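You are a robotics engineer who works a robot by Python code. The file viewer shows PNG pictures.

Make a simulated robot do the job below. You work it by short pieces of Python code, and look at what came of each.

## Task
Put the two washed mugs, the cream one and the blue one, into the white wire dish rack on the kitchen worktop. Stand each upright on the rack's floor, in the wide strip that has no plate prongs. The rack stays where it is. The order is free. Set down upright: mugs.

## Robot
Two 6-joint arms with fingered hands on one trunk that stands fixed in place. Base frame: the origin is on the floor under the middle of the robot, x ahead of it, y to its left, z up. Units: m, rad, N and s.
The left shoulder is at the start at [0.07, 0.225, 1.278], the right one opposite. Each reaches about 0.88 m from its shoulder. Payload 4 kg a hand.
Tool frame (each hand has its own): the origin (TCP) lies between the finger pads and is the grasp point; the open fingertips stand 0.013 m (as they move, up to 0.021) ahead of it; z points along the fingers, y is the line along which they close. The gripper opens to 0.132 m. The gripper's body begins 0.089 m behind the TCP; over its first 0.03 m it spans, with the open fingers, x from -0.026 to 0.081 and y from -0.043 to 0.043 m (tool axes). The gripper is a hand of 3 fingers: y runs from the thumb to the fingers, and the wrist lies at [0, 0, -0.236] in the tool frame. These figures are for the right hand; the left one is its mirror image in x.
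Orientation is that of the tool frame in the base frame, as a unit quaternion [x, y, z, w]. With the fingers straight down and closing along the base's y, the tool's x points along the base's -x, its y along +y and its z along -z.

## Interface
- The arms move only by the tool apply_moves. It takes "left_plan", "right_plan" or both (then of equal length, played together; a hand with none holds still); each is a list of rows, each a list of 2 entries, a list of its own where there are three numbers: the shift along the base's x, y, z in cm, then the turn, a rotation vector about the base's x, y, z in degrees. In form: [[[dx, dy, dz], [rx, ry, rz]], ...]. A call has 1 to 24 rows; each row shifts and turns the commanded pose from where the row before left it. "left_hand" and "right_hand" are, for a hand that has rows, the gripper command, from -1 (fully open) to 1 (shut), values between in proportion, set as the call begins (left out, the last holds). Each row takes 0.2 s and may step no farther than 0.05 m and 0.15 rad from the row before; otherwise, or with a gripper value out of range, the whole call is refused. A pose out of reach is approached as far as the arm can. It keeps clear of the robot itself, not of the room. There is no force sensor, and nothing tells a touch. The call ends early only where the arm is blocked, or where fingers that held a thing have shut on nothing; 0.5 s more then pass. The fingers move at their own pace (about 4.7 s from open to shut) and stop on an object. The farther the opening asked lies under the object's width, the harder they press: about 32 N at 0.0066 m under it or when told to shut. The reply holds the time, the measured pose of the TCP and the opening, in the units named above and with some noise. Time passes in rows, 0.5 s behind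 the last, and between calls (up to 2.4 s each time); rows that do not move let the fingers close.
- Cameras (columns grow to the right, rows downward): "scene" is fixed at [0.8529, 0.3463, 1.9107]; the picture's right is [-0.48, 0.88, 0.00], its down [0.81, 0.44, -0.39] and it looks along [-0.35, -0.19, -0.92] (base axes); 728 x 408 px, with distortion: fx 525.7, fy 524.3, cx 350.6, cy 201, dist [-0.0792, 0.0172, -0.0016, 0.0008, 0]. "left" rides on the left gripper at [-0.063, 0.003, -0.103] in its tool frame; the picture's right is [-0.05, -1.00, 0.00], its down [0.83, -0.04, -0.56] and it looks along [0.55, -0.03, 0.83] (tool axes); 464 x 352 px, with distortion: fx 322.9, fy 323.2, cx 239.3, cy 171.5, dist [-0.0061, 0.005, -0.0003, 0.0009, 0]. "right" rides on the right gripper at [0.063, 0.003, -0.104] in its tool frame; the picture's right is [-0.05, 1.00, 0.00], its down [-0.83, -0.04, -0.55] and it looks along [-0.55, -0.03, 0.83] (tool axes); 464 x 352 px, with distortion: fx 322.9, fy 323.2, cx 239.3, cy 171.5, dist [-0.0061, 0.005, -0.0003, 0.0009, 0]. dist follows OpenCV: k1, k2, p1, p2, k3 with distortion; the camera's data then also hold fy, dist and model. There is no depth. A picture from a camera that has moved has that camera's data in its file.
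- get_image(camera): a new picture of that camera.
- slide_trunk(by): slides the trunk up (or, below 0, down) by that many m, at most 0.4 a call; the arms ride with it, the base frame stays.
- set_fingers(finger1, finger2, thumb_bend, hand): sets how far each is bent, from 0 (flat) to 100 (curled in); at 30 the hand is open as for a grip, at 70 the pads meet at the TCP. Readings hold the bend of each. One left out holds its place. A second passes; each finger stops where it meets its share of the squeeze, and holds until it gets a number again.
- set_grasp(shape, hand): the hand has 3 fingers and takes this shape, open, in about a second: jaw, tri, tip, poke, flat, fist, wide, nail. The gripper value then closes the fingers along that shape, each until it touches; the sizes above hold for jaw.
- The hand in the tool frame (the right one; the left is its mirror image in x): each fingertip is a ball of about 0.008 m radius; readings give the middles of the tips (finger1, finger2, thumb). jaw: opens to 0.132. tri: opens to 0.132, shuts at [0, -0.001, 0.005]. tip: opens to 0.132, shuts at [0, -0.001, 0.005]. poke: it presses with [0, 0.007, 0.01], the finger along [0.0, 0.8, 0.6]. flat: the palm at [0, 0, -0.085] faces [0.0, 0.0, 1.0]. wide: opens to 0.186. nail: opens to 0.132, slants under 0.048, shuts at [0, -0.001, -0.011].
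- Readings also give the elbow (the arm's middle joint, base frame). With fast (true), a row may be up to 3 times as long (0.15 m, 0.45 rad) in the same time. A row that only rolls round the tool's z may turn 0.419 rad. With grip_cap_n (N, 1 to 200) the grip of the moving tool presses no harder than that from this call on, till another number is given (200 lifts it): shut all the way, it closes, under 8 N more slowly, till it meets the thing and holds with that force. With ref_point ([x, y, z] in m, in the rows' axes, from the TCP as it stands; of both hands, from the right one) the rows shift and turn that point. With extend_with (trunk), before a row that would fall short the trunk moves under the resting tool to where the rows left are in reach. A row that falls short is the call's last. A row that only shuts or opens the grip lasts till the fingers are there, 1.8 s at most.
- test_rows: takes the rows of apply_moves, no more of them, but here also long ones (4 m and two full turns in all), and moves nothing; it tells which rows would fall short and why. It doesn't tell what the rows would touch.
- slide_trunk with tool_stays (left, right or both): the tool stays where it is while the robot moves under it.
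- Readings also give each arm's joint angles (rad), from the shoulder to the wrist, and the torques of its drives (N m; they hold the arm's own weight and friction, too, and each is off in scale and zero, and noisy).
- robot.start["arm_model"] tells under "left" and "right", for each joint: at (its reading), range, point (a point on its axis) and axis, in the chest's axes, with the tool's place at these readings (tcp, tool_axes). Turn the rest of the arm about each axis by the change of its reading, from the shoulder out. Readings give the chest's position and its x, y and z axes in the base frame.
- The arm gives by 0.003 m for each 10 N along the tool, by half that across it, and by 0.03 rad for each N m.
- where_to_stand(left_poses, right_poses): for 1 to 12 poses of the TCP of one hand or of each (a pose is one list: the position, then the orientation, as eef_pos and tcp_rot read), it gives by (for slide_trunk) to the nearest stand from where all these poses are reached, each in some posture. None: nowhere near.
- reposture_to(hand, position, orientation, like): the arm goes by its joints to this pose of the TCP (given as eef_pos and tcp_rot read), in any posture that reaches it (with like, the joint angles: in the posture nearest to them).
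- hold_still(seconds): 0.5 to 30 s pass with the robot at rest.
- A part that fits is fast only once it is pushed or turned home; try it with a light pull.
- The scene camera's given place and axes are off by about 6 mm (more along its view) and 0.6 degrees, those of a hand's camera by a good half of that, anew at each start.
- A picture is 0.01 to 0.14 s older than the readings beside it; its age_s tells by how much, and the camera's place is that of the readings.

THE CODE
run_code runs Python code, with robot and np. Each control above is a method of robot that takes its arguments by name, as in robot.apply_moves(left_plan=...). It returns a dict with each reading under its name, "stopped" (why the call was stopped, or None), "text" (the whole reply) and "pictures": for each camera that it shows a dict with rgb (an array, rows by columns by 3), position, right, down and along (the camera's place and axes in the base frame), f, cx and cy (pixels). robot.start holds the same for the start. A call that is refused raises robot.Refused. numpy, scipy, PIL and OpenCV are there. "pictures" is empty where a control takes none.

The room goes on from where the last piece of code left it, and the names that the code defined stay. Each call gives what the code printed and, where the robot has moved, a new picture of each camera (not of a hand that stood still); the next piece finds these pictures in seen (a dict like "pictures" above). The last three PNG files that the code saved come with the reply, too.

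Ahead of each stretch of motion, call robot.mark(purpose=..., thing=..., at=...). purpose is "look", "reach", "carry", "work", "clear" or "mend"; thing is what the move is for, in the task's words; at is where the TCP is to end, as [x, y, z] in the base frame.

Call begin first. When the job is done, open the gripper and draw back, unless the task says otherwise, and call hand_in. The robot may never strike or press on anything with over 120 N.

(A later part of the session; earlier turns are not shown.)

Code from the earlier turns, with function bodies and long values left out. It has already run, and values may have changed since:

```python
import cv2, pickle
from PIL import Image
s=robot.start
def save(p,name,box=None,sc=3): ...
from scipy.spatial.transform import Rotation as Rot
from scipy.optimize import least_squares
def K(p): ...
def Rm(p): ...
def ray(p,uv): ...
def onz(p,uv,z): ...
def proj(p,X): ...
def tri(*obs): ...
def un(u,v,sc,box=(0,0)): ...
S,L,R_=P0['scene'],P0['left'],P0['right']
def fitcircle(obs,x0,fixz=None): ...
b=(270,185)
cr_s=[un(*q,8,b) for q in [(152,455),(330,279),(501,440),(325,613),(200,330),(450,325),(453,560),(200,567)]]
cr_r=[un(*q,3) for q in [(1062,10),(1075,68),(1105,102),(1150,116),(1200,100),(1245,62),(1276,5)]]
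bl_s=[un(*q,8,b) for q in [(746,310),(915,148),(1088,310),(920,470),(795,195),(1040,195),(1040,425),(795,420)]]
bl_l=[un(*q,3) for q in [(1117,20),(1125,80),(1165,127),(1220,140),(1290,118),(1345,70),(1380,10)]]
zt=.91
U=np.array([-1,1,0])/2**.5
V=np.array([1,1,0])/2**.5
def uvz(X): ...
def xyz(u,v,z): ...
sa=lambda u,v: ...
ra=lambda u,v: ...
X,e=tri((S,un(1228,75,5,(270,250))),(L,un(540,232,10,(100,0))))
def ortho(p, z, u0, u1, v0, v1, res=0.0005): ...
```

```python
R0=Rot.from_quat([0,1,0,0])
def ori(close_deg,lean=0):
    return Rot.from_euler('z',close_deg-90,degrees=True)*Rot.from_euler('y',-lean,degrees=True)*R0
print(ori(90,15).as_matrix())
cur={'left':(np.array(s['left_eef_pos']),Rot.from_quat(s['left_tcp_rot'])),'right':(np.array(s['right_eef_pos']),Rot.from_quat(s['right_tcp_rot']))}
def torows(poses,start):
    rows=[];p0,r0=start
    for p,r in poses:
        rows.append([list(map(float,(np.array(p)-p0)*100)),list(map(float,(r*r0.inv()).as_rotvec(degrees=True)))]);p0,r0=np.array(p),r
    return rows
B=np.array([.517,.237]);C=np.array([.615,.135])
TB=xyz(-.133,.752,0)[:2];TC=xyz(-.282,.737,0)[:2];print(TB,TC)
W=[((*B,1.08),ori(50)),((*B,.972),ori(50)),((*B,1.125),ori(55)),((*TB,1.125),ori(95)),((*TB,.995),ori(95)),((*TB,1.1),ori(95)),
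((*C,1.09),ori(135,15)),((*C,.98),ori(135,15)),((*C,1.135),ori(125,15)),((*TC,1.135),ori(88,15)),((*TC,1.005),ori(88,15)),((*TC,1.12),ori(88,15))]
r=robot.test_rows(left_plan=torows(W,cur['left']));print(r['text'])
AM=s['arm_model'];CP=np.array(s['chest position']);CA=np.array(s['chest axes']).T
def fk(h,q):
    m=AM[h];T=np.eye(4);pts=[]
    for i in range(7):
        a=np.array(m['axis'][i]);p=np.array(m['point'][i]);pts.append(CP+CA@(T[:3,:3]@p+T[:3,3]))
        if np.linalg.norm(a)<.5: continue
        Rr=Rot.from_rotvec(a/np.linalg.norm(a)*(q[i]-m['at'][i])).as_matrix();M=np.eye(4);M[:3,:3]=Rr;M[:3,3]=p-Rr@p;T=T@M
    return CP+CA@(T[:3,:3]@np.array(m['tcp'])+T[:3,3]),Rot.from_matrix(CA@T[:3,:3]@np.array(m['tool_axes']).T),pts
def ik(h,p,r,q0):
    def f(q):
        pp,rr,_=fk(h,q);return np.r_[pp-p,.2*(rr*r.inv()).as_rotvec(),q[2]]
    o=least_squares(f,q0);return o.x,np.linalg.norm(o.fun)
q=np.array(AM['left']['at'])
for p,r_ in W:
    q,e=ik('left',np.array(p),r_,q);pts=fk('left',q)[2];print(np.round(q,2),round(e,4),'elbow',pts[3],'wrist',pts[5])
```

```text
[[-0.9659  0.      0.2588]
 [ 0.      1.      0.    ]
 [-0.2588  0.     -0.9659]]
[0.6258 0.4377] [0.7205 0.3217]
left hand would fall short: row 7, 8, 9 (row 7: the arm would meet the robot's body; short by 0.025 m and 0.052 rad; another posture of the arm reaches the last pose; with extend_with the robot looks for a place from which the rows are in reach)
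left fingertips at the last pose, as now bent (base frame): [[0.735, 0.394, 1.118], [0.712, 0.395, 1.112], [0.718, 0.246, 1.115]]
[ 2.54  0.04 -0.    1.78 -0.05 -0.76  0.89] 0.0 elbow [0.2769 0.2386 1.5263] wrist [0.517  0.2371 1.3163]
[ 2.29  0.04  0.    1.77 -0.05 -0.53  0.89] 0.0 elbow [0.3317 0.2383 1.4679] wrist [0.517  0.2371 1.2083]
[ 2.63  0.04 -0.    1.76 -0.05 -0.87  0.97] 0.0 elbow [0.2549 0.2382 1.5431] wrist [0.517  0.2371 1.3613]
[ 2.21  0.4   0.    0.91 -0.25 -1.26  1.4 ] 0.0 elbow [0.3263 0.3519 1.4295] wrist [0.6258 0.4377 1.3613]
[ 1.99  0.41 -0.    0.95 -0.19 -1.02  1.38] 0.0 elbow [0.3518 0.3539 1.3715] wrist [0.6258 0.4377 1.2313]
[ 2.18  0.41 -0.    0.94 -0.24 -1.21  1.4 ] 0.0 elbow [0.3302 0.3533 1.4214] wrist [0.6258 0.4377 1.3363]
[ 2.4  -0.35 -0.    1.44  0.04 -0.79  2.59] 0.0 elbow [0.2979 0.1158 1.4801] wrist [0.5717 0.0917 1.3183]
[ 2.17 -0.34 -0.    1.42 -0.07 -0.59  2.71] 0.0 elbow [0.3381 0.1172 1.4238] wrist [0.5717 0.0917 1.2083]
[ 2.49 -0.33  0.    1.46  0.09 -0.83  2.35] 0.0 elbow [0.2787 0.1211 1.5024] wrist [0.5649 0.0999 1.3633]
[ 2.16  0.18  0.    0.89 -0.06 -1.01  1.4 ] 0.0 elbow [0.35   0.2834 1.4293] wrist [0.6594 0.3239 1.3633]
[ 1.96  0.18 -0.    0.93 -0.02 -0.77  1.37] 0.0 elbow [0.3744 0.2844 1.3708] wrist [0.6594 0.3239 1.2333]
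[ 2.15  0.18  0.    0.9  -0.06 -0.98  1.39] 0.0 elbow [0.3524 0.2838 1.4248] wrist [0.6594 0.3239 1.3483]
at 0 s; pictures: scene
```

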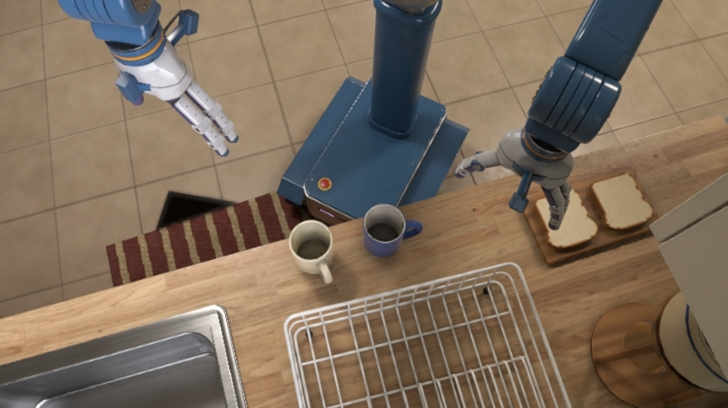

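```python
Z=[[0,0,0],[0,0,0]]
for cl,ln in [(135,15),(125,12),(115,12),(135,8),(135,0)]:
  for rr in [None,[[-6,-15,0],[0,0,0]]]:
    W2=W[:6]+[((*C,1.09),ori(cl,ln)),((*C,.98),ori(cl,ln)),((*C,1.135),ori(cl-5,ln)),((*TC,1.135),ori(88,ln)),((*TC,1.005),ori(88,ln)),((*TC,1.12),ori(88,ln))]
    kw={} if rr is None else dict(right_plan=[rr]+[Z]*11)
    r=robot.test_rows(left_plan=torows(W2,cur['left']),**kw);print(cl,ln,rr,[l for l in r['text'].split('\n') if 'fingertips' not in l])
```

```text
135 15 None ["left hand would fall short: row 7, 8, 9 (row 7: the arm would meet the robot's body; short by 0.025 m and 0.052 rad; another posture of the arm reaches the last pose; with extend_with the robot looks for a place from which the rows are in reach)"]
135 15 [[-6, -15, 0], [0, 0, 0]] ["left hand would fall short: row 7, 8, 9 (row 7: the arm would meet the robot's body; short by 0.025 m and 0.052 rad; another posture of the arm reaches the last pose; with extend_with the robot looks for a place from which the rows are in reach)"]
125 12 None ["left hand would fall short: row 7, 8, 9 (row 7: the arm would meet the robot's body; short by 0.011 m and 0.017 rad; another posture of the arm reaches the last pose; with extend_with the robot looks for a place from which the rows are in reach)"]
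125 12 [[-6, -15, 0], [0, 0, 0]] ["left hand would fall short: row 7, 8, 9 (row 7: the arm would meet the robot's body; short by 0.011 m and 0.017 rad; another posture of the arm reaches the last pose; with extend_with the robot looks for a place from which the rows are in reach)"]
115 12 None ["left hand would fall short: row 7, 8, 9 (row 7: the arm would meet the robot's body; short by 0.008 m and 0.017 rad; another posture of the arm reaches the last pose; with extend_with the robot looks for a place from which the rows are in reach)"]
115 12 [[-6, -15, 0], [0, 0, 0]] ["left hand would fall short: row 7, 8, 9 (row 7: the arm would meet the robot's body; short by 0.008 m and 0.017 rad; another posture of the arm reaches the last pose; with extend_with the robot looks for a place from which the rows are in reach)"]
135 8 None ['every row is in reach']
135 8 [[-6, -15, 0], [0, 0, 0]] ['every row is in reach']
135 0 None ['left hand would fall short: row 10, 11, 12 (row 10: the arm is stretched; short by 0.034 m and 0.105 rad; no clear posture reaches the last pose from here; it does with the tool turned by [0.349, -0.384, 0.0] rad about the base axes; with extend_with the robot looks for a place from which the rows are in reach)']
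135 0 [[-6, -15, 0], [0, 0, 0]] ['left hand would fall short: row 10, 11, 12 (row 10: the arm is stretched; short by 0.034 m and 0.105 rad; no clear posture reaches the last pose from here; it does with the tool turned by [0.349, -0.384, 0.0] rad about the base axes; with extend_with the robot looks for a place from which the rows are in reach)']
at 0 s; pictures: scene
```

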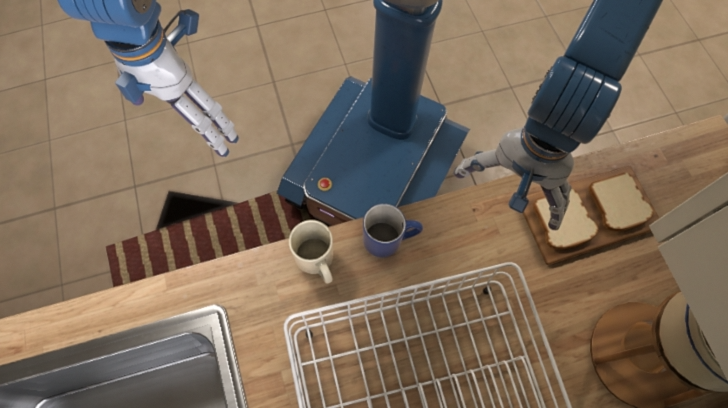

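```python
from scipy.spatial.transform import Slerp
def path(start,wps,vmax=.04,wmax=.12,blend=.04,n=None,rot_window=None):
    """rounded polyline through wps [(p,R)], eased in and out; returns poses"""
    P=[np.array(start[0],float)]+[np.array(w[0],float) for w in wps]; Rs=Rot.concatenate([start[1]]+[w[1] for w in wps])
    seg=[max(np.linalg.norm(P[i+1]-P[i])/vmax,(Rs[i+1]*Rs[i].inv()).magnitude()/wmax,1e-3) for i in range(len(wps))]
    T=np.r_[0,np.cumsum(seg)]; sl=Slerp(T,Rs); P=np.array(P)
    hw=min(blend/vmax,min(seg)*.999) if len(wps)>1 else 0
    if n is None: n=int(np.ceil(T[-1]+1.6))
    w=np.ones(n)
    if n>=4: w[[0,-1]]=.4;w[[1,-2]]=.8
    elif n==3: w[[0,-1]]=.6
    ts=np.cumsum(w)/w.sum()*T[-1]; out=[]
    for t in ts:
        t=min(t,T[-1]); h=min(hw,t,T[-1]-t); tt=np.clip(np.linspace(t-h,t+h,9),0,T[-1])
        out.append((np.array([np.interp(tt,T,P[:,k]).mean() for k in range(3)]),sl(tt).mean()))
    return out
last=None
def rep(r,h='left'):
    print('t',r['time_s'],'stopped',r['stopped'],'pos',r[h+'_eef_pos'],'cmd',cur[h][0],'roterr',(Rot.from_quat(r[h+'_tcp_rot'])*cur[h][1].inv()).as_rotvec(degrees=True),'gap',r[h+'_finger_gap'],'bend',r[h+'_bend'],'\n tips',r[h+'_fingertips'],'tq',r[h+'_joint torques'],'q',r[h+'_joint angles'])
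def go(poses,gap=None,right=None,**kw):
    global last
    a=dict(left_plan=torows(poses,cur['left']))
    if gap is not None: a['left_hand']=float(np.clip(1-2*gap/.132,-1,1))
    if right is not None: a['right_plan']=torows(right,cur['right'])
    r=robot.apply_moves(**a,**kw); last=r
    cur['left']=(np.array(poses[-1][0]),poses[-1][1])
    if right is not None: cur['right']=(np.array(right[-1][0]),right[-1][1])
    rep(r)
    if r['stopped']: print(r['text'])
    return r
robot.mark(purpose='reach',thing='blue mug',at=[.517,.237,.972])
r=go(path(cur['left'],[((*B,1.065),ori(50))]),gap=.118)
print(r['text'])
```

```text
t 2.7 stopped None pos [0.5148, 0.2343, 1.0659] cmd [0.517 0.237 1.065] roterr [ 0.2839 -0.2253 -0.1327] gap 0.1179 bend [34.0, 34.0, 34.0] 
 tips [[-0.0123, 0.0665, 0.0047], [0.0118, 0.067, 0.005], [-0.0003, -0.0678, 0.0043]] tq [15.94, 0.25, -0.33, -6.25, -0.08, 0.05, 0.03] q [2.559, 0.035, 0.0, 1.859, -0.051, -0.686, 0.89]
time_s: 2.7
left_eef_pos: [0.5148, 0.2343, 1.0659]
left_tcp_rot: [0.343, 0.939, 0.003, 0.001]
left_finger_gap: 0.1179
left_shape: jaw
left_bend: [34.0, 34.0, 34.0]
left_fingertips: [[-0.0123, 0.0665, 0.0047], [0.0118, 0.067, 0.005], [-0.0003, -0.0678, 0.0043]]
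left_joint angles: [2.559, 0.035, 0.0, 1.859, -0.051, -0.686, 0.89]
left_joint torques: [15.94, 0.25, -0.33, -6.25, -0.08, 0.05, 0.03]
left_elbow: [0.2695, 0.2372, 1.5292]
right_eef_pos: [0.6279, -0.0341, 1.3139]
right_tcp_rot: [0.0, 1.0, 0.001, 0.003]
right_finger_gap: 0.1317
right_shape: jaw
right_bend: [30.0, 30.0, 30.0]
right_fingertips: [[0.0122, 0.0751, 0.0056], [-0.0126, 0.0743, 0.005], [-0.0004, -0.0745, 0.0048]]
right_joint angles: [2.293, -0.311, 0.0, 0.471, 0.206, -1.777, -1.288]
right_joint torques: [15.85, 4.24, 0.02, -7.11, 0.01, -0.23, 0.0]
right_elbow: [0.3193, -0.1251, 1.4573]
left joints allow a turn about the tool's z of: [3.84, -2.094]
trunk travel left (down, up): [-0.811, 0.029]
chest position: [0.0129, -0.0004, 1.2785]
chest axes: [[0.9999, 0.0001, -0.0105], [-0.0001, 1.0, -0.0001], [0.0105, 0.0001, 0.9999]]
at 3 s; pictures: scene, left
```

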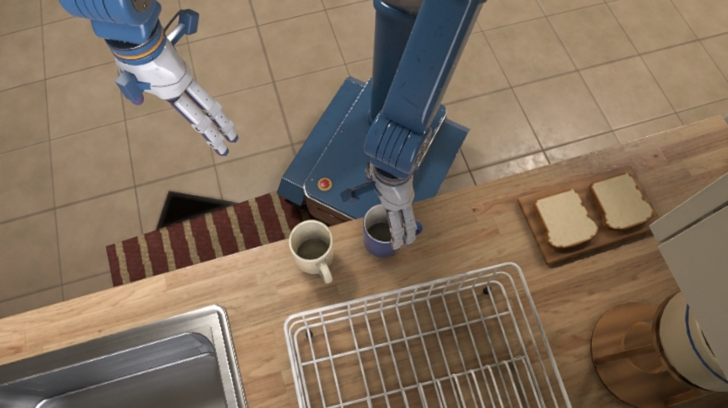

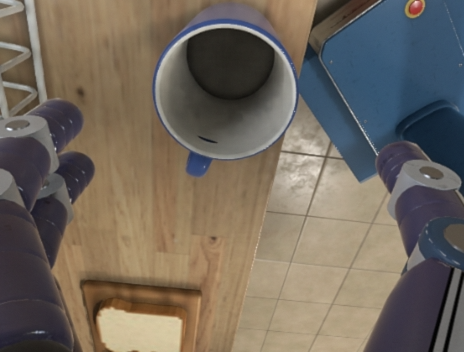

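```python
L1=seen['left'];S1=seen['scene']
print({k:v for k,v in L1.items() if k!='rgb'})
save(L1,'a.png',(130,0,330,190),6)
save(L1,'b.png',sc=3)
save(S1,'c.png',(330,150,670,290),5)
```

```text
{'position': array([0.5651, 0.1973, 1.1702]), 'right': array([-0.6047, -0.7964, -0.0066]), 'down': array([-0.6663,  0.5013,  0.552 ]), 'along': array([-0.4363,  0.3383, -0.8338]), 'f': 322.9, 'cx': 239.3, 'cy': 171.5, 'fy': 323.2, 'dist': array([-0.0061,  0.005 , -0.0003,  0.0009,  0.    ]), 'model': 'radial', 'age_s': 0.094}
at 3 s; pictures: a.png, b.png, c.png
```

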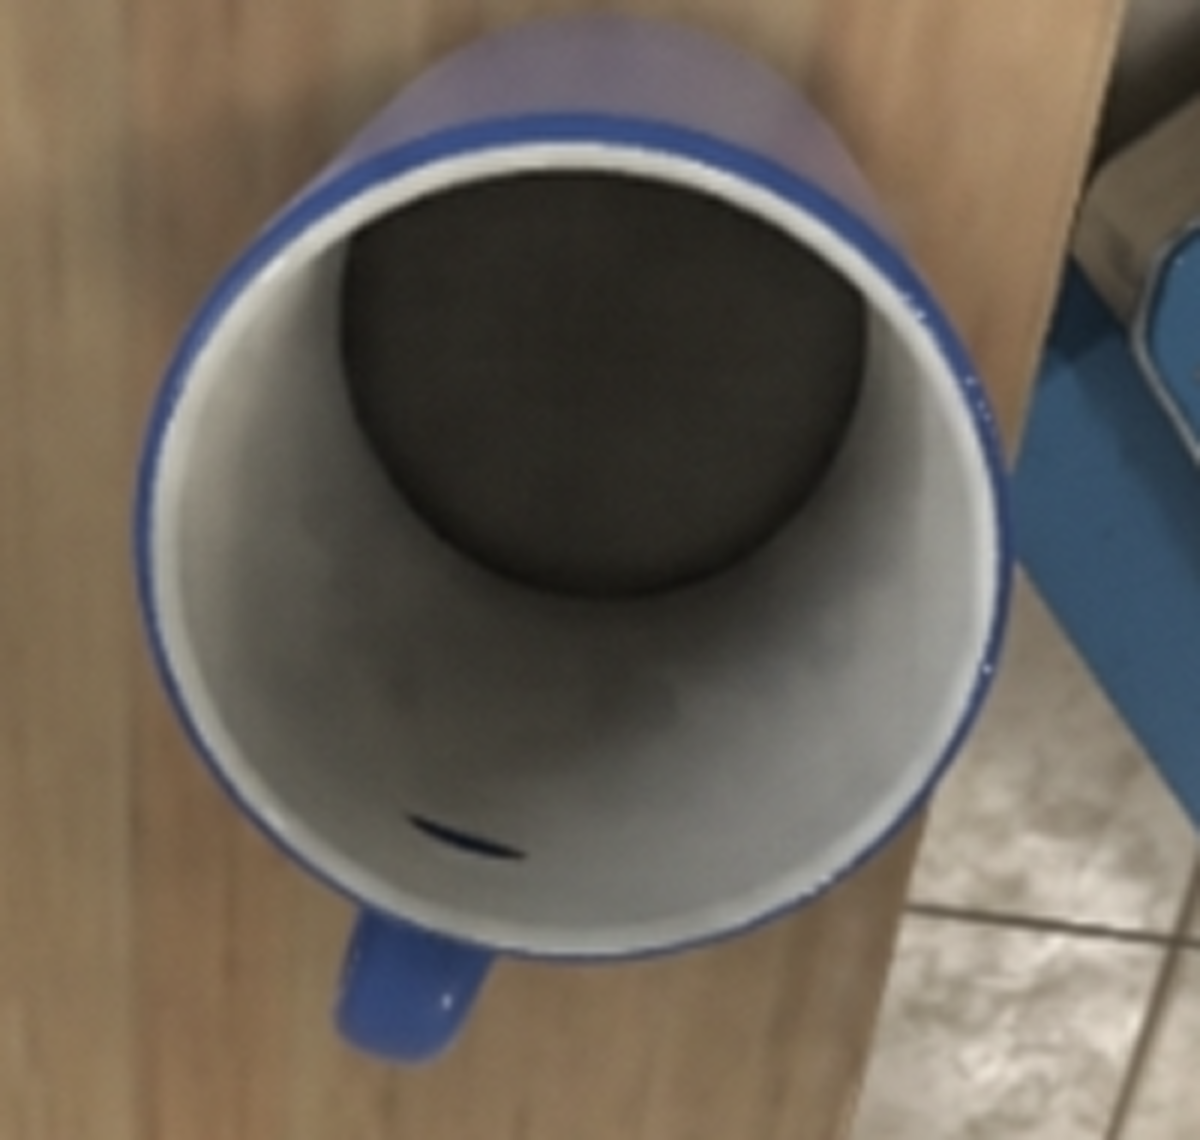

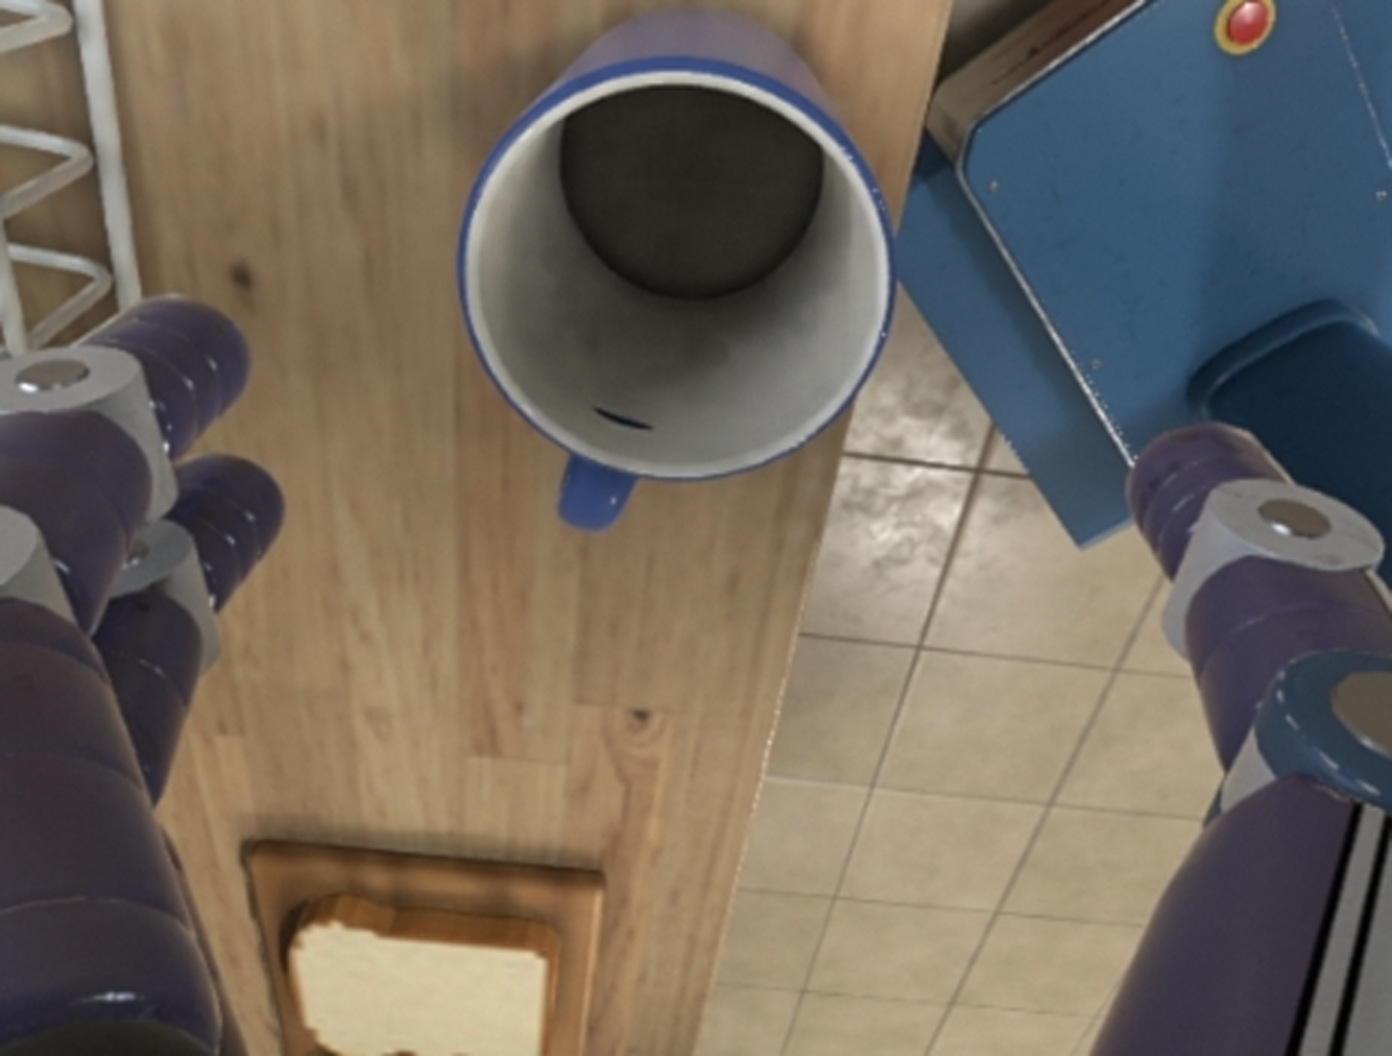

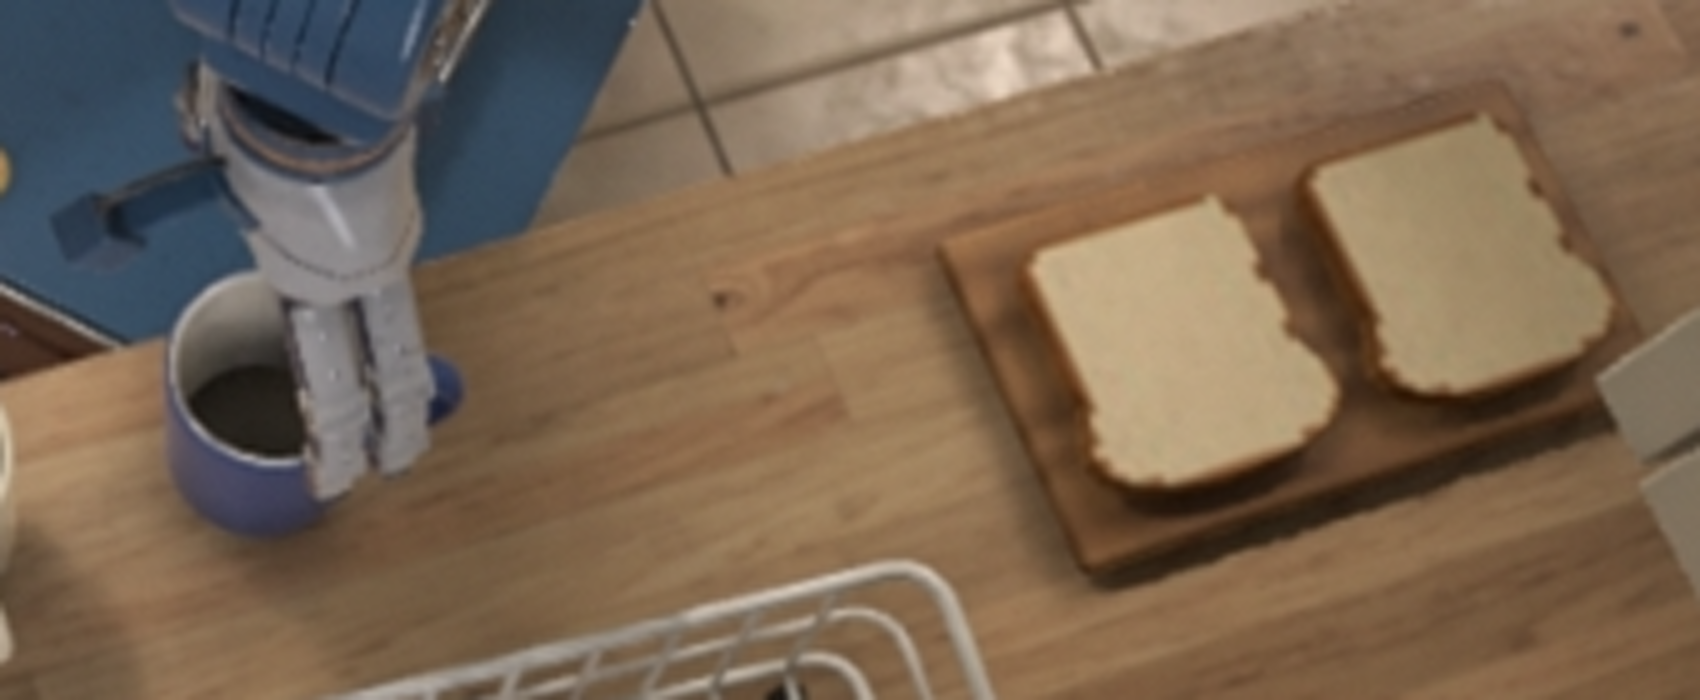

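```python
bl_1=[un(*q,6,(130,0)) for q in [(135,530),(165,385),(240,255),(350,165),(570,113),(800,175),(930,300),(995,420),(1014,550),(990,690),(925,805),(800,903),(590,964),(360,908),(240,815),(165,680)]]
print(fitcircle([(L1,bl_1),(L,bl_l)],[.52,.24,1,.04]))
print(fitcircle([(L1,bl_1),(S,bl_s)],[.52,.24,1,.04]))
for z in (.99,.995,1.0,1.005): print(z,fitcircle([(L1,bl_1)],[.52,.24,1,.04],z))
k1=(L1,un(641,716,3))
print('knot',tri(k1,(L,un(752,318,3))),tri(k1,(S,un(1186,524,2.5))))
print('plank',tri((L1,un(470,756,3)),(L,un(612,265,3))),tri((L1,un(470,756,3)),(S1,un(848,416,5,(330,150)))))
print('board',tri((L1,un(603,878,3)),(L,un(597,435,3))),tri((L1,un(603,878,3)),(S1,un(941,246,5,(330,150)))))
print('estop',tri((L1,un(1245,22,3)),(L,un(1146,246,3))))
print('handle',onz(L1,un(398,1058,6,(130,0)),.965))
for q_ in [(75,20),(88,158),(106,280)]: print([uvz(onz(L1,un(*q_,3),z)) for z in(.92,.93,.94)])
for q_ in [(1092,178),(1017,195),(940,213),(865,232)]: print([uvz(onz(S,un(*q_,5,(270,250)),z)) for z in(.92,.93,.94)])
```

```text
(array([0.5187, 0.2419, 1.0037, 0.0401]), np.float64(0.0018357271200064049))
(array([0.5226, 0.2397, 1.0102, 0.0382]), np.float64(0.0013418504439452806))
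0.99 (array([0.5165, 0.246 , 2.1531, 0.0424]), np.float64(0.00027950035139864783))
0.995 (array([0.5178, 0.2446, 1.    , 0.0412]), np.float64(0.00027174506977749525))
1.0 (array([0.5192, 0.2433, 1.    , 0.04  ]), np.float64(0.00026398978806968726))
1.005 (array([0.5205, 0.2419, 1.    , 0.0389]), np.float64(0.0002562345102865819))
knot (array([0.3706, 0.3812, 0.9085]), [0.0028282462403599047, 0.0028282462403600305]) (array([0.3771, 0.3763, 0.9158]), [0.0018504827311338417, 0.0018504827311338838])
plank (array([0.3949, 0.4457, 0.9115]), [0.0037847127791927376, 0.0037847127791928933]) (array([0.4004, 0.4412, 0.9167]), [0.0016596392055059507, 0.0016596392055059513])
board (array([0.3072, 0.4545, 0.911 ]), [0.003434790865995119, 0.003434790865995097]) (array([0.3141, 0.4479, 0.9176]), [0.0030899540634213517, 0.0030899540634214064])
estop (array([ 0.2166, -0.0881,  0.2627]), [0.0034677465267155903, 0.0034677465267156154])
handle [0.4746 0.3097 0.965 ]
[array([-0.2117,  0.6856,  0.92  ]), array([-0.2136,  0.6798,  0.93  ]), array([-0.2155,  0.6739,  0.94  ])]
[array([-0.1799,  0.6895,  0.92  ]), array([-0.1831,  0.6835,  0.93  ]), array([-0.1863,  0.6775,  0.94  ])]
[array([-0.1477,  0.6917,  0.92  ]), array([-0.1522,  0.6856,  0.93  ]), array([-0.1567,  0.6795,  0.94  ])]
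[array([-0.034 ,  0.6882,  0.92  ]), array([-0.0372,  0.6898,  0.93  ]), array([-0.0405,  0.6914,  0.94  ])]
[array([-0.0643,  0.6859,  0.92  ]), array([-0.0673,  0.6876,  0.93  ]), array([-0.0703,  0.6892,  0.94  ])]
[array([-0.0954,  0.6839,  0.92  ]), array([-0.098 ,  0.6855,  0.93  ]), array([-0.1007,  0.6872,  0.94  ])]
[array([-0.1256,  0.6825,  0.92  ]), array([-0.1279,  0.6841,  0.93  ]), array([-0.1303,  0.6858,  0.94  ])]
at 3 s; pictures: none, as the robot has not moved
```

```python
def still(cam,n=5):
    rs=[robot.get_image(camera=cam) for _ in range(n)]
    ps=[r['pictures'][cam] for r in rs]
    p=dict(ps[0])
    for k in('position','right','down','along'): p[k]=np.mean([x[k] for x in ps],0)
    p['rgb']=np.mean([x['rgb'] for x in ps],0).astype(np.uint8)
    return p,ps,rs
L1b,ps,rs=still('left',4)
for x in ps: print(x['position'],x['along'],x['right'])
print(rs[-1]['text'])
save(L1b,'b.png',sc=3)
```

```text
[0.5651 0.1973 1.1702] [-0.4363  0.3383 -0.8338] [-0.6047 -0.7964 -0.0066]
[0.5651 0.1973 1.1702] [-0.4363  0.3383 -0.8338] [-0.6047 -0.7964 -0.0066]
[0.5651 0.1973 1.1702] [-0.4363  0.3383 -0.8338] [-0.6047 -0.7964 -0.0066]
[0.5651 0.1973 1.1702] [-0.4363  0.3383 -0.8338] [-0.6047 -0.7964 -0.0066]
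taken
at 3 s; pictures: b.png
```

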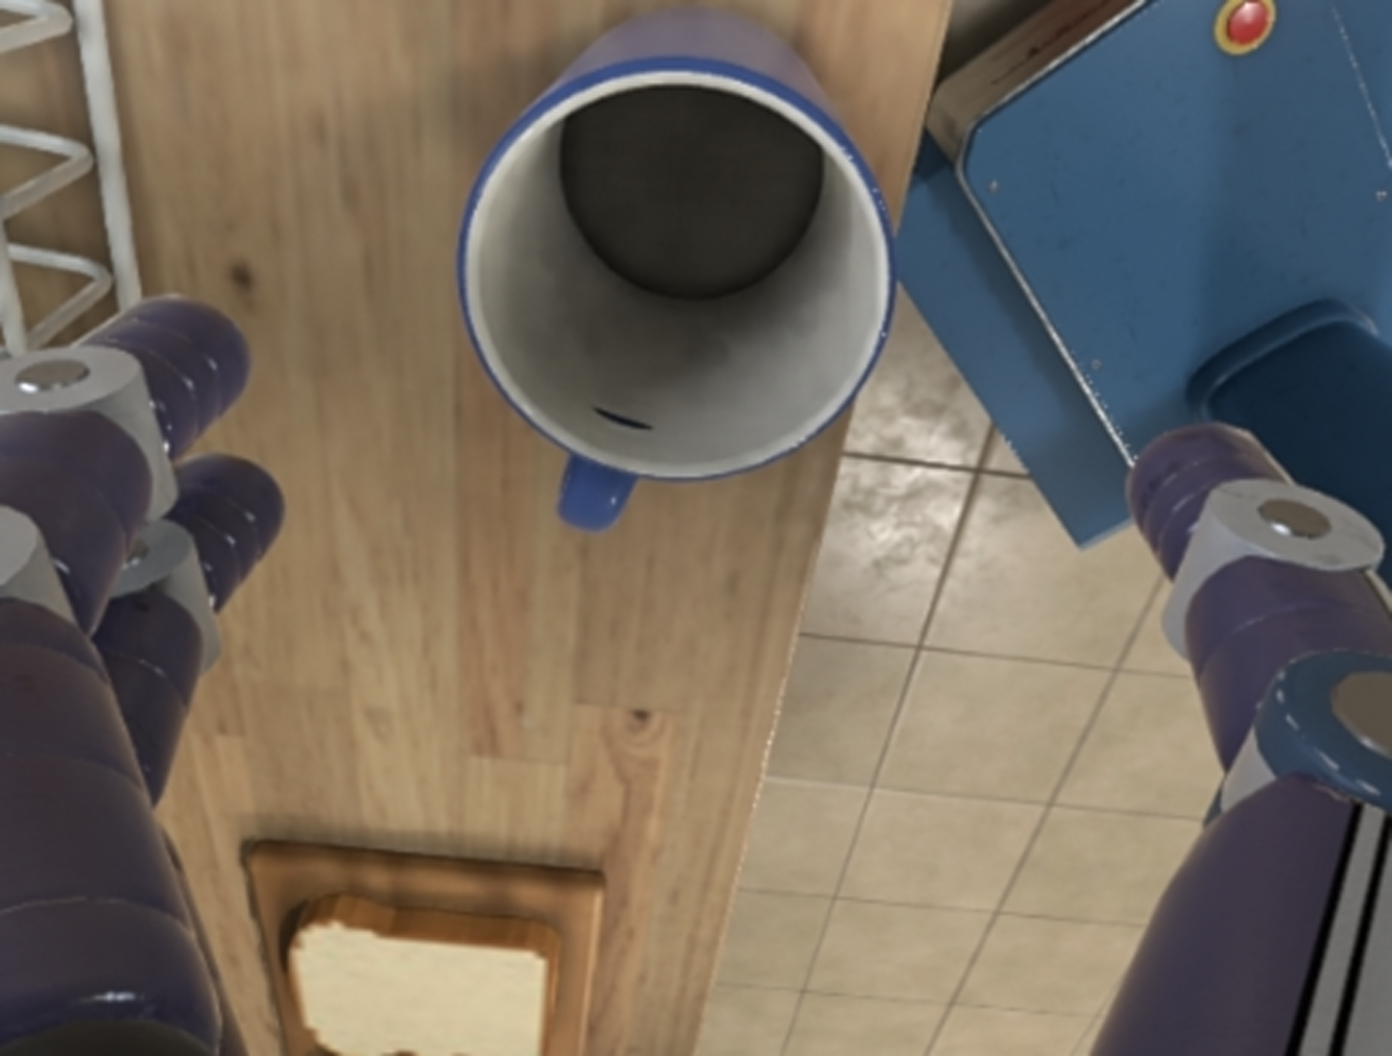

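```python
views={'S':(S,'scene'),'R0':(R_,'right'),'L0':(L,'left'),'L1':(L1,'left')}
sA=lambda u,v:un(u,v,10,(275,285)); rA=lambda u,v:un(u,v,8,(364,20)); sB=lambda u,v:un(u,v,5,(270,250)); sC=lambda u,v:un(u,v,5,(330,150))
pts={ # name:(plane,obs)
'knot':('top',{'S':un(1186,524,2.5),'L0':un(752,318,3),'L1':un(641,716,3)}),
'knot2':('top',{'S':un(1639,390,2.5),'L0':un(233,752,3)}),
'plank':('top',{'S':sC(848,416),'L0':un(612,265,3),'L1':un(470,756,3)}),
'plankR':('top',{'S':un(414,724,2.5),'R0':un(645,385,3)}),
'plankR2':('top',{'S':sA(60,850),'R0':rA(88,935)}),
'board':(None,{'S':sC(941,246),'L0':un(597,435,3),'L1':un(603,878,3)}),
'estop':(None,{'S':un(812,460,2.5),'L0':un(1146,246,3),'L1':un(1245,22,3)}),
'screw':(None,{'S':un(780,448,2.5),'L0':un(1189,244,3),'L1':un(993,186,3)}),
'screw2':(None,{'S':un(1031,409,2.5),'L0':un(909,408,3),'L1':un(1096,364,3)}),
'w1b':('floor',{'S':sA(328,445),'R0':rA(258,578)}),'w2b':('floor',{'S':sA(486,410),'R0':rA(405,465)}),'w3b':('floor',{'S':sA(748,345),'R0':rA(662,268)}),
'w1c':('floor',{'S':sA(398,772),'R0':rA(392,772)}),
'w1m':(None,{'S':sA(296,355),'R0':rA(335,648)}),'w2m':(None,{'S':sA(463,315),'R0':rA(503,528)}),
'ctop':('rim',{'S':sA(135,345),'R0':rA(350,860)}),'cltop':('rim',{'S':sB(1228,75),'L0':un(540,232,10,(100,0))}),
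}
del pts['screw']
circs={'blue':{'S':bl_s,'L0':bl_l,'L1':bl_1[::2]},'cream':{'S':cr_s,'R0':cr_r}}
def adj(p,m,e):
    R=Rm(p); q=dict(p); q['position']=p['position']+R@(m[:3]+e[:3]); R2=R@Rot.from_rotvec(m[3:]+e[3:]).as_matrix()
    q['right'],q['down'],q['along']=R2.T; return q
def BA(verbose=True):
    cams=['scene','right','left'];vn=list(views);pn=list(pts);cn=list(circs);pl=['top','floor','rim']
    c0={'blue':[.52,.24,1,.04],'cream':[.615,.135,1.005,.04]}
    x0=np.r_[np.zeros(18+6*len(vn)),np.concatenate([tri(*[(views[v][0],uv) for v,uv in pts[n][1].items()])[0] for n in pn]),np.concatenate([c0[c] for c in cn]),.91,.935,1.03]
    def unp(x):
        m=x[:18].reshape(3,6);i=18+6*len(vn);e=x[18:i].reshape(-1,6);P=x[i:i+3*len(pn)].reshape(-1,3);i+=3*len(pn);Cc=x[i:i+4*len(cn)].reshape(-1,4)
        return m,e,P,Cc,x[-3:],{v:adj(views[v][0],m[cams.index(views[v][1])],e[k]) for k,v in enumerate(vn)}
    def f(x):
        m,e,P,Cc,zs,A=unp(x)
        r=[m[0]/[.004,.004,.008,.007,.007,.007],m[1]/[.002,.002,.004,.004,.004,.004],m[2]/[.002,.002,.004,.004,.004,.004],(e/[.001,.001,.001,.003,.003,.003]).ravel()]
        for n,X in zip(pn,P):
            for v,uv in pts[n][1].items(): r.append((proj(A[v],X)[0]-uv)/.6)
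            if pts[n][0]: r.append([(X[2]-zs[pl.index(pts[n][0])])/.001])
        for n,c in zip(cn,Cc):
            for v,uvs in circs[n].items(): r.append([(np.hypot(*(onz(A[v],uv,c[2])[:2]-c[:2]))-c[3])/.001 for uv in uvs])
        return np.concatenate(r)
    o=least_squares(f,x0,loss='soft_l1',f_scale=2,x_scale=.003);m,e,P,Cc,zs,A=unp(o.x)
    if verbose:
        print('cost',o.cost);print(m);print(e);print('planes',zs);print(Cc)
        for n,X in zip(pn,P): print(n,uvz(X),{v:np.round(proj(A[v],X)[0]-uv,1).tolist() for v,uv in pts[n][1].items()})
    return dict(zip(cams,m)),A,Cc,zs
MM,A,CC,ZS=BA()
```

```text
cost 20.81012186246629
[[-0.0022 -0.0032  0.0021 -0.0017  0.0032  0.0081]
 [-0.0002 -0.0007  0.0013 -0.     -0.0001 -0.0063]
 [ 0.0008 -0.0012 -0.0075  0.      0.004  -0.0008]]
[[-0.0001 -0.0002  0.     -0.0003  0.0006  0.0013]
 [-0.0001 -0.0002  0.0001 -0.     -0.     -0.0031]
 [-0.0003 -0.0009 -0.0005  0.0016  0.0008  0.0001]
 [ 0.0006  0.0006  0.0001 -0.0016  0.0012 -0.0005]]
planes [0.9142 0.9332 1.034 ]
[[0.5217 0.2383 1.0081 0.0396]
 [0.6135 0.1343 1.0063 0.0399]]
knot [0.0019 0.5317 0.9137] {'S': [-0.0, -0.0], 'L0': [0.4, 0.2], 'L1': [-0.4, 0.1]}
knot2 [0.4349 0.5336 0.9142] {'S': [0.0, 0.0], 'L0': [0.0, 0.0]}
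plank [0.0318 0.5946 0.9146] {'S': [0.4, -0.2], 'L0': [-0.2, -0.6], 'L1': [0.4, -0.1]}
plankR [-0.634   0.5109  0.9137] {'S': [0.2, -0.6], 'R0': [0.1, 0.6]}
plankR2 [-0.4567  0.7234  0.9148] {'S': [-0.1, 0.5], 'R0': [-0.2, -0.6]}
board [0.0987 0.5382 0.9158] {'S': [0.6, 0.1], 'L0': [0.3, -0.3], 'L1': [0.1, 0.1]}
estop [-0.2228  0.0981  0.2859] {'S': [-0.0, 0.3], 'L0': [0.1, 0.4], 'L1': [-0.0, -0.0]}
screw2 [0.0899 0.1095 0.2819] {'S': [-0.1, 0.1], 'L0': [-0.0, 0.1], 'L1': [-0.0, 0.0]}
w1b [-0.389   0.6698  0.9337] {'S': [0.1, 0.4], 'R0': [-0.2, -0.3]}
w2b [-0.3586  0.6715  0.9335] {'S': [0.4, 0.0], 'R0': [-0.3, 0.0]}
w3b [-0.3085  0.6739  0.9334] {'S': [0.6, -0.2], 'R0': [-0.3, 0.2]}
w1c [-0.393   0.7278  0.9323] {'S': [-0.4, -0.6], 'R0': [0.6, 0.5]}
w1m [-0.3898  0.6611  0.9834] {'S': [-0.6, 0.2], 'R0': [0.3, -0.3]}
w2m [-0.3591  0.663   0.9839] {'S': [-0.3, 0.1], 'R0': [0.1, -0.2]}
ctop [-0.412   0.6617  1.0341] {'S': [0.1, 0.0], 'R0': [-0.1, 0.0]}
cltop [-0.0142  0.6863  1.034 ] {'S': [-1.2, -0.2], 'L0': [-0.5, 0.1]}
at 3 s; pictures: none, as the robot has not moved
```

```python
def tipsW(r): return Rot.from_quat(r['left_tcp_rot']).apply(r['left_fingertips'])+r['left_eef_pos']
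im=cv2.resize(L1b['rgb'],None,fx=3,fy=3,interpolation=cv2.INTER_CUBIC)
for p,col in((L1,(255,0,0)),(A['L1'],(0,255,0))):
    for X in tipsW(last):
        d=X-p['position'];d/=np.linalg.norm(d);a=np.cross(d,[0,0,1.]);a/=np.linalg.norm(a);b_=np.cross(d,a)
        t=np.linspace(0,2*np.pi,40)[:,None];uv=(proj(p,X+.008*(a*np.cos(t)+b_*np.sin(t)))+.5)*3
        cv2.polylines(im,[uv.astype(np.int32)],True,col,1)
Image.fromarray(im).save('b.png')
```

```text
at 3 s; pictures: b.png
```

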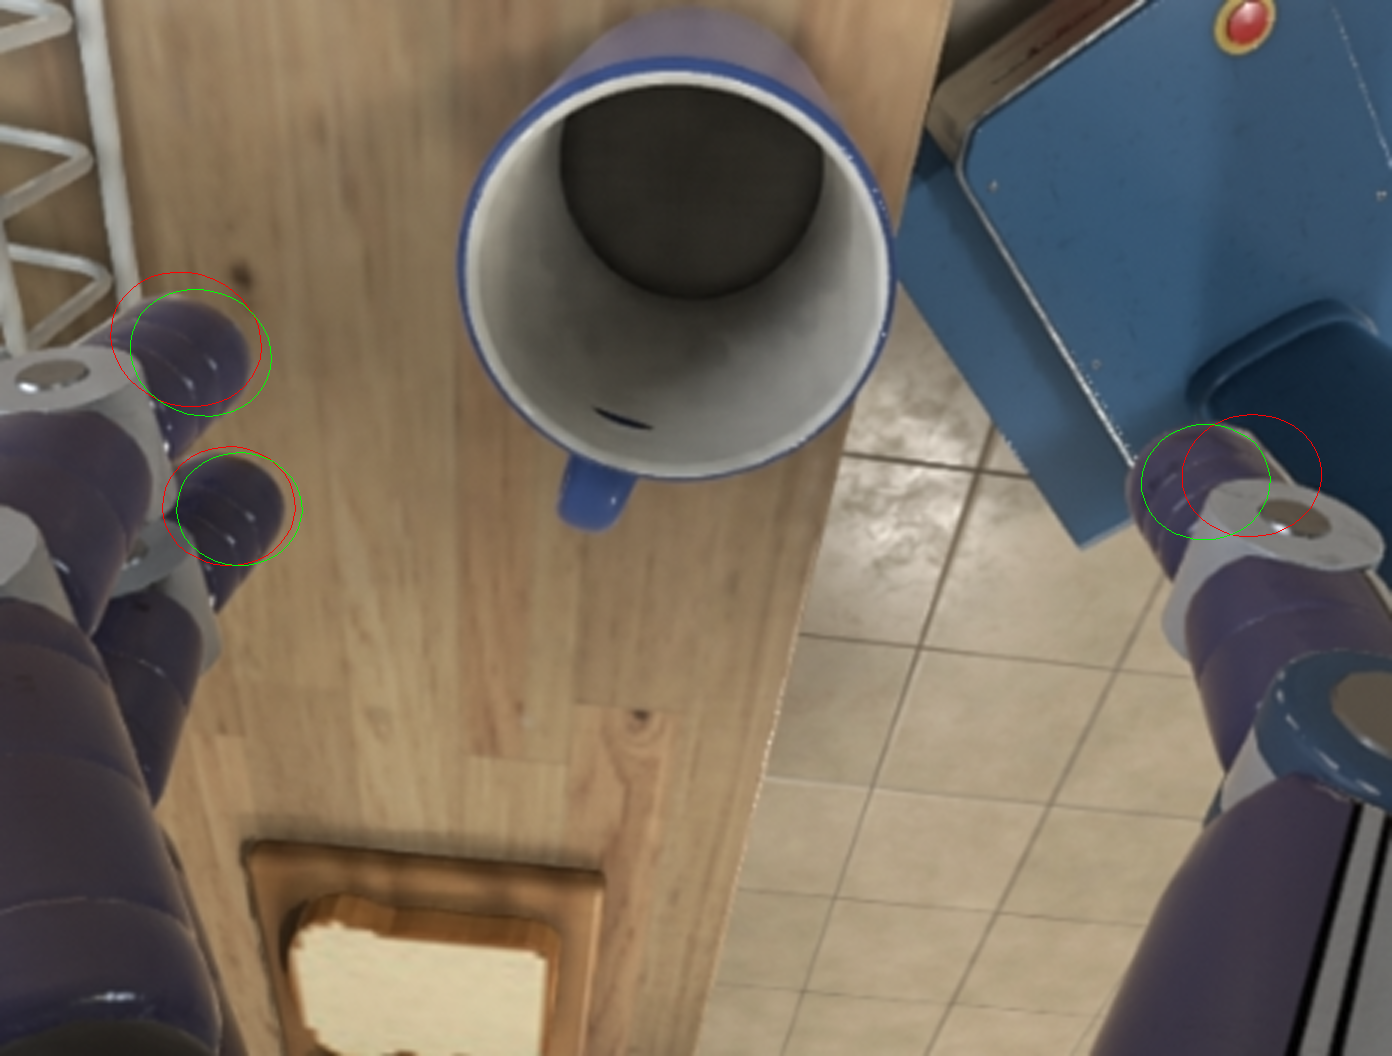

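```python
robot.mark(purpose='reach',thing='blue mug',at=[.521,.238,.974])
GB=np.array([.5225,.2395,.974])
r=go(path(cur['left'],[(GB,ori(50))]),gap=.10)
rpre=r
if not r['stopped']:
    r=go([cur['left']],gap=0,grip_cap_n=25)
```

```text
t 4.8 stopped None pos [0.5228, 0.2388, 0.9717] cmd [0.5225 0.2395 0.974 ] roterr [ 0.2154 -0.0784 -0.1327] gap 0.0979 bend [40.0, 40.0, 41.0] 
 tips [[-0.0123, 0.0583, 0.0046], [0.0122, 0.0584, 0.0046], [0.0, -0.0589, 0.0037]] tq [18.33, -0.38, -0.39, -4.68, -0.04, 0.09, 0.05] q [2.32, 0.044, 0.0, 1.806, -0.066, -0.501, 0.897]
t 8.9 stopped None pos [0.5216, 0.2376, 0.9719] cmd [0.5225 0.2395 0.974 ] roterr [ 0.0685 -0.1468  0.0142] gap 0.0137 bend [75.0, 68.0, 66.0] 
 tips [[-0.0109, -0.003, 0.0007], [0.0126, 0.0129, 0.0016], [-0.0005, -0.0073, -0.0008]] tq [18.7, -0.59, -0.29, -4.48, -0.01, -0.03, 0.01] q [2.33, 0.044, 0.0, 1.82, -0.066, -0.492, 0.899]
at 9 s; pictures: scene, left
```

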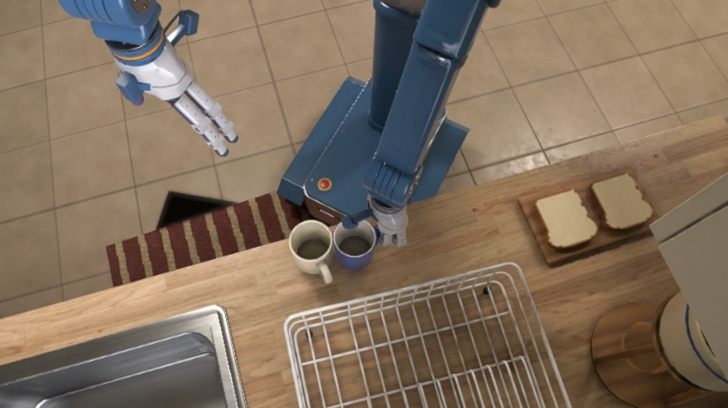

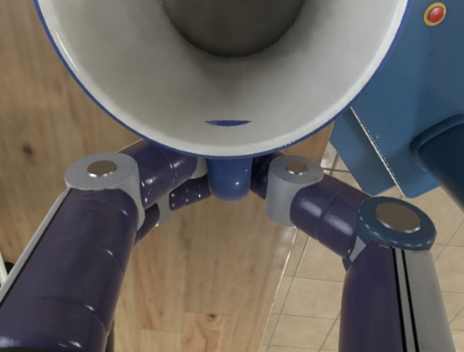

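```python
L2=rpre['pictures']['left'];S2=rpre['pictures']['scene'];L3=seen['left'];S3=seen['scene']
save(L2,'a.png',sc=3);save(L3,'b.png',sc=3)
bx=(275,180,445,295)
ims=[cv2.resize(np.asarray(p['rgb'])[bx[1]:bx[3],bx[0]:bx[2]].astype(np.uint8),None,fx=5,fy=5,interpolation=cv2.INTER_CUBIC) for p in(S,S2,last['pictures']['scene'],S3)]
Image.fromarray(np.vstack([np.hstack(ims[:2]),np.hstack(ims[2:])])).save('c.png')
print(last['text'])
```

```text
Traceback (most recent call last):
  File "code15", line 2, in <module>
    L2=rpre['pictures']['left'];S2=rpre['pictures']['scene'];L3=seen['left'];S3=seen['scene']
       ~~~~~~~~~~~~~~~~^^^^^^^^
KeyError: 'left'
at 9 s; pictures: none, as the robot has not moved
```

```python
print(rpre['pictures'].keys(),last['pictures'].keys())
L3,_,_=still('left',3);S3,_,_=still('scene',4)
save(L3,'b.png',sc=3)
bx=(275,180,445,295)
lst=[S,rpre['pictures'].get('scene',S1),last['pictures'].get('scene',S3),S3]
ims=[cv2.resize(np.asarray(p['rgb'])[bx[1]:bx[3],bx[0]:bx[2]].astype(np.uint8),None,fx=5,fy=5,interpolation=cv2.INTER_CUBIC) for p in lst]
Image.fromarray(np.vstack([np.hstack(ims[:2]),np.hstack(ims[2:])])).save('c.png')
save(S3,'a.png',(270,185,440,300),8)
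print(last['text'])
```

```text
dict_keys([]) dict_keys([])
time_s: 8.9
left_eef_pos: [0.5216, 0.2376, 0.9719]
left_tcp_rot: [0.342, 0.94, 0.001, 0.001]
left_finger_gap: 0.0137
left_shape: jaw
left_bend: [75.0, 68.0, 66.0]
left_fingertips: [[-0.0109, -0.003, 0.0007], [0.0126, 0.0129, 0.0016], [-0.0005, -0.0073, -0.0008]]
left_joint angles: [2.33, 0.044, 0.0, 1.82, -0.066, -0.492, 0.899]
left_joint torques: [18.7, -0.59, -0.29, -4.48, -0.01, -0.03, 0.01]
left_elbow: [0.3255, 0.2378, 1.4788]
right_eef_pos: [0.6269, -0.036, 1.3136]
right_tcp_rot: [0.0, 1.0, 0.0, 0.002]
right_finger_gap: 0.1317
right_shape: jaw
right_bend: [30.0, 30.0, 30.0]
right_fingertips: [[0.0122, 0.0751, 0.0056], [-0.0126, 0.0743, 0.005], [-0.0004, -0.0745, 0.0048]]
right_joint angles: [2.314, -0.312, 0.0, 0.508, 0.211, -1.761, -1.292]
right_joint torques: [16.73, 4.49, 0.03, -6.44, 0.19, 0.02, -0.09]
right_elbow: [0.316, -0.128, 1.4654]
left joints allow a turn about the tool's z of: [3.84, -2.094]
trunk travel left (down, up): [-0.811, 0.029]
chest position: [0.0161, 0.0002, 1.2783]
chest axes: [[0.9999, -0.0001, -0.0125], [0.0001, 1.0, -0.0003], [0.0125, 0.0003, 0.9999]]
at 9 s; pictures: b.png, c.png, a.png
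```

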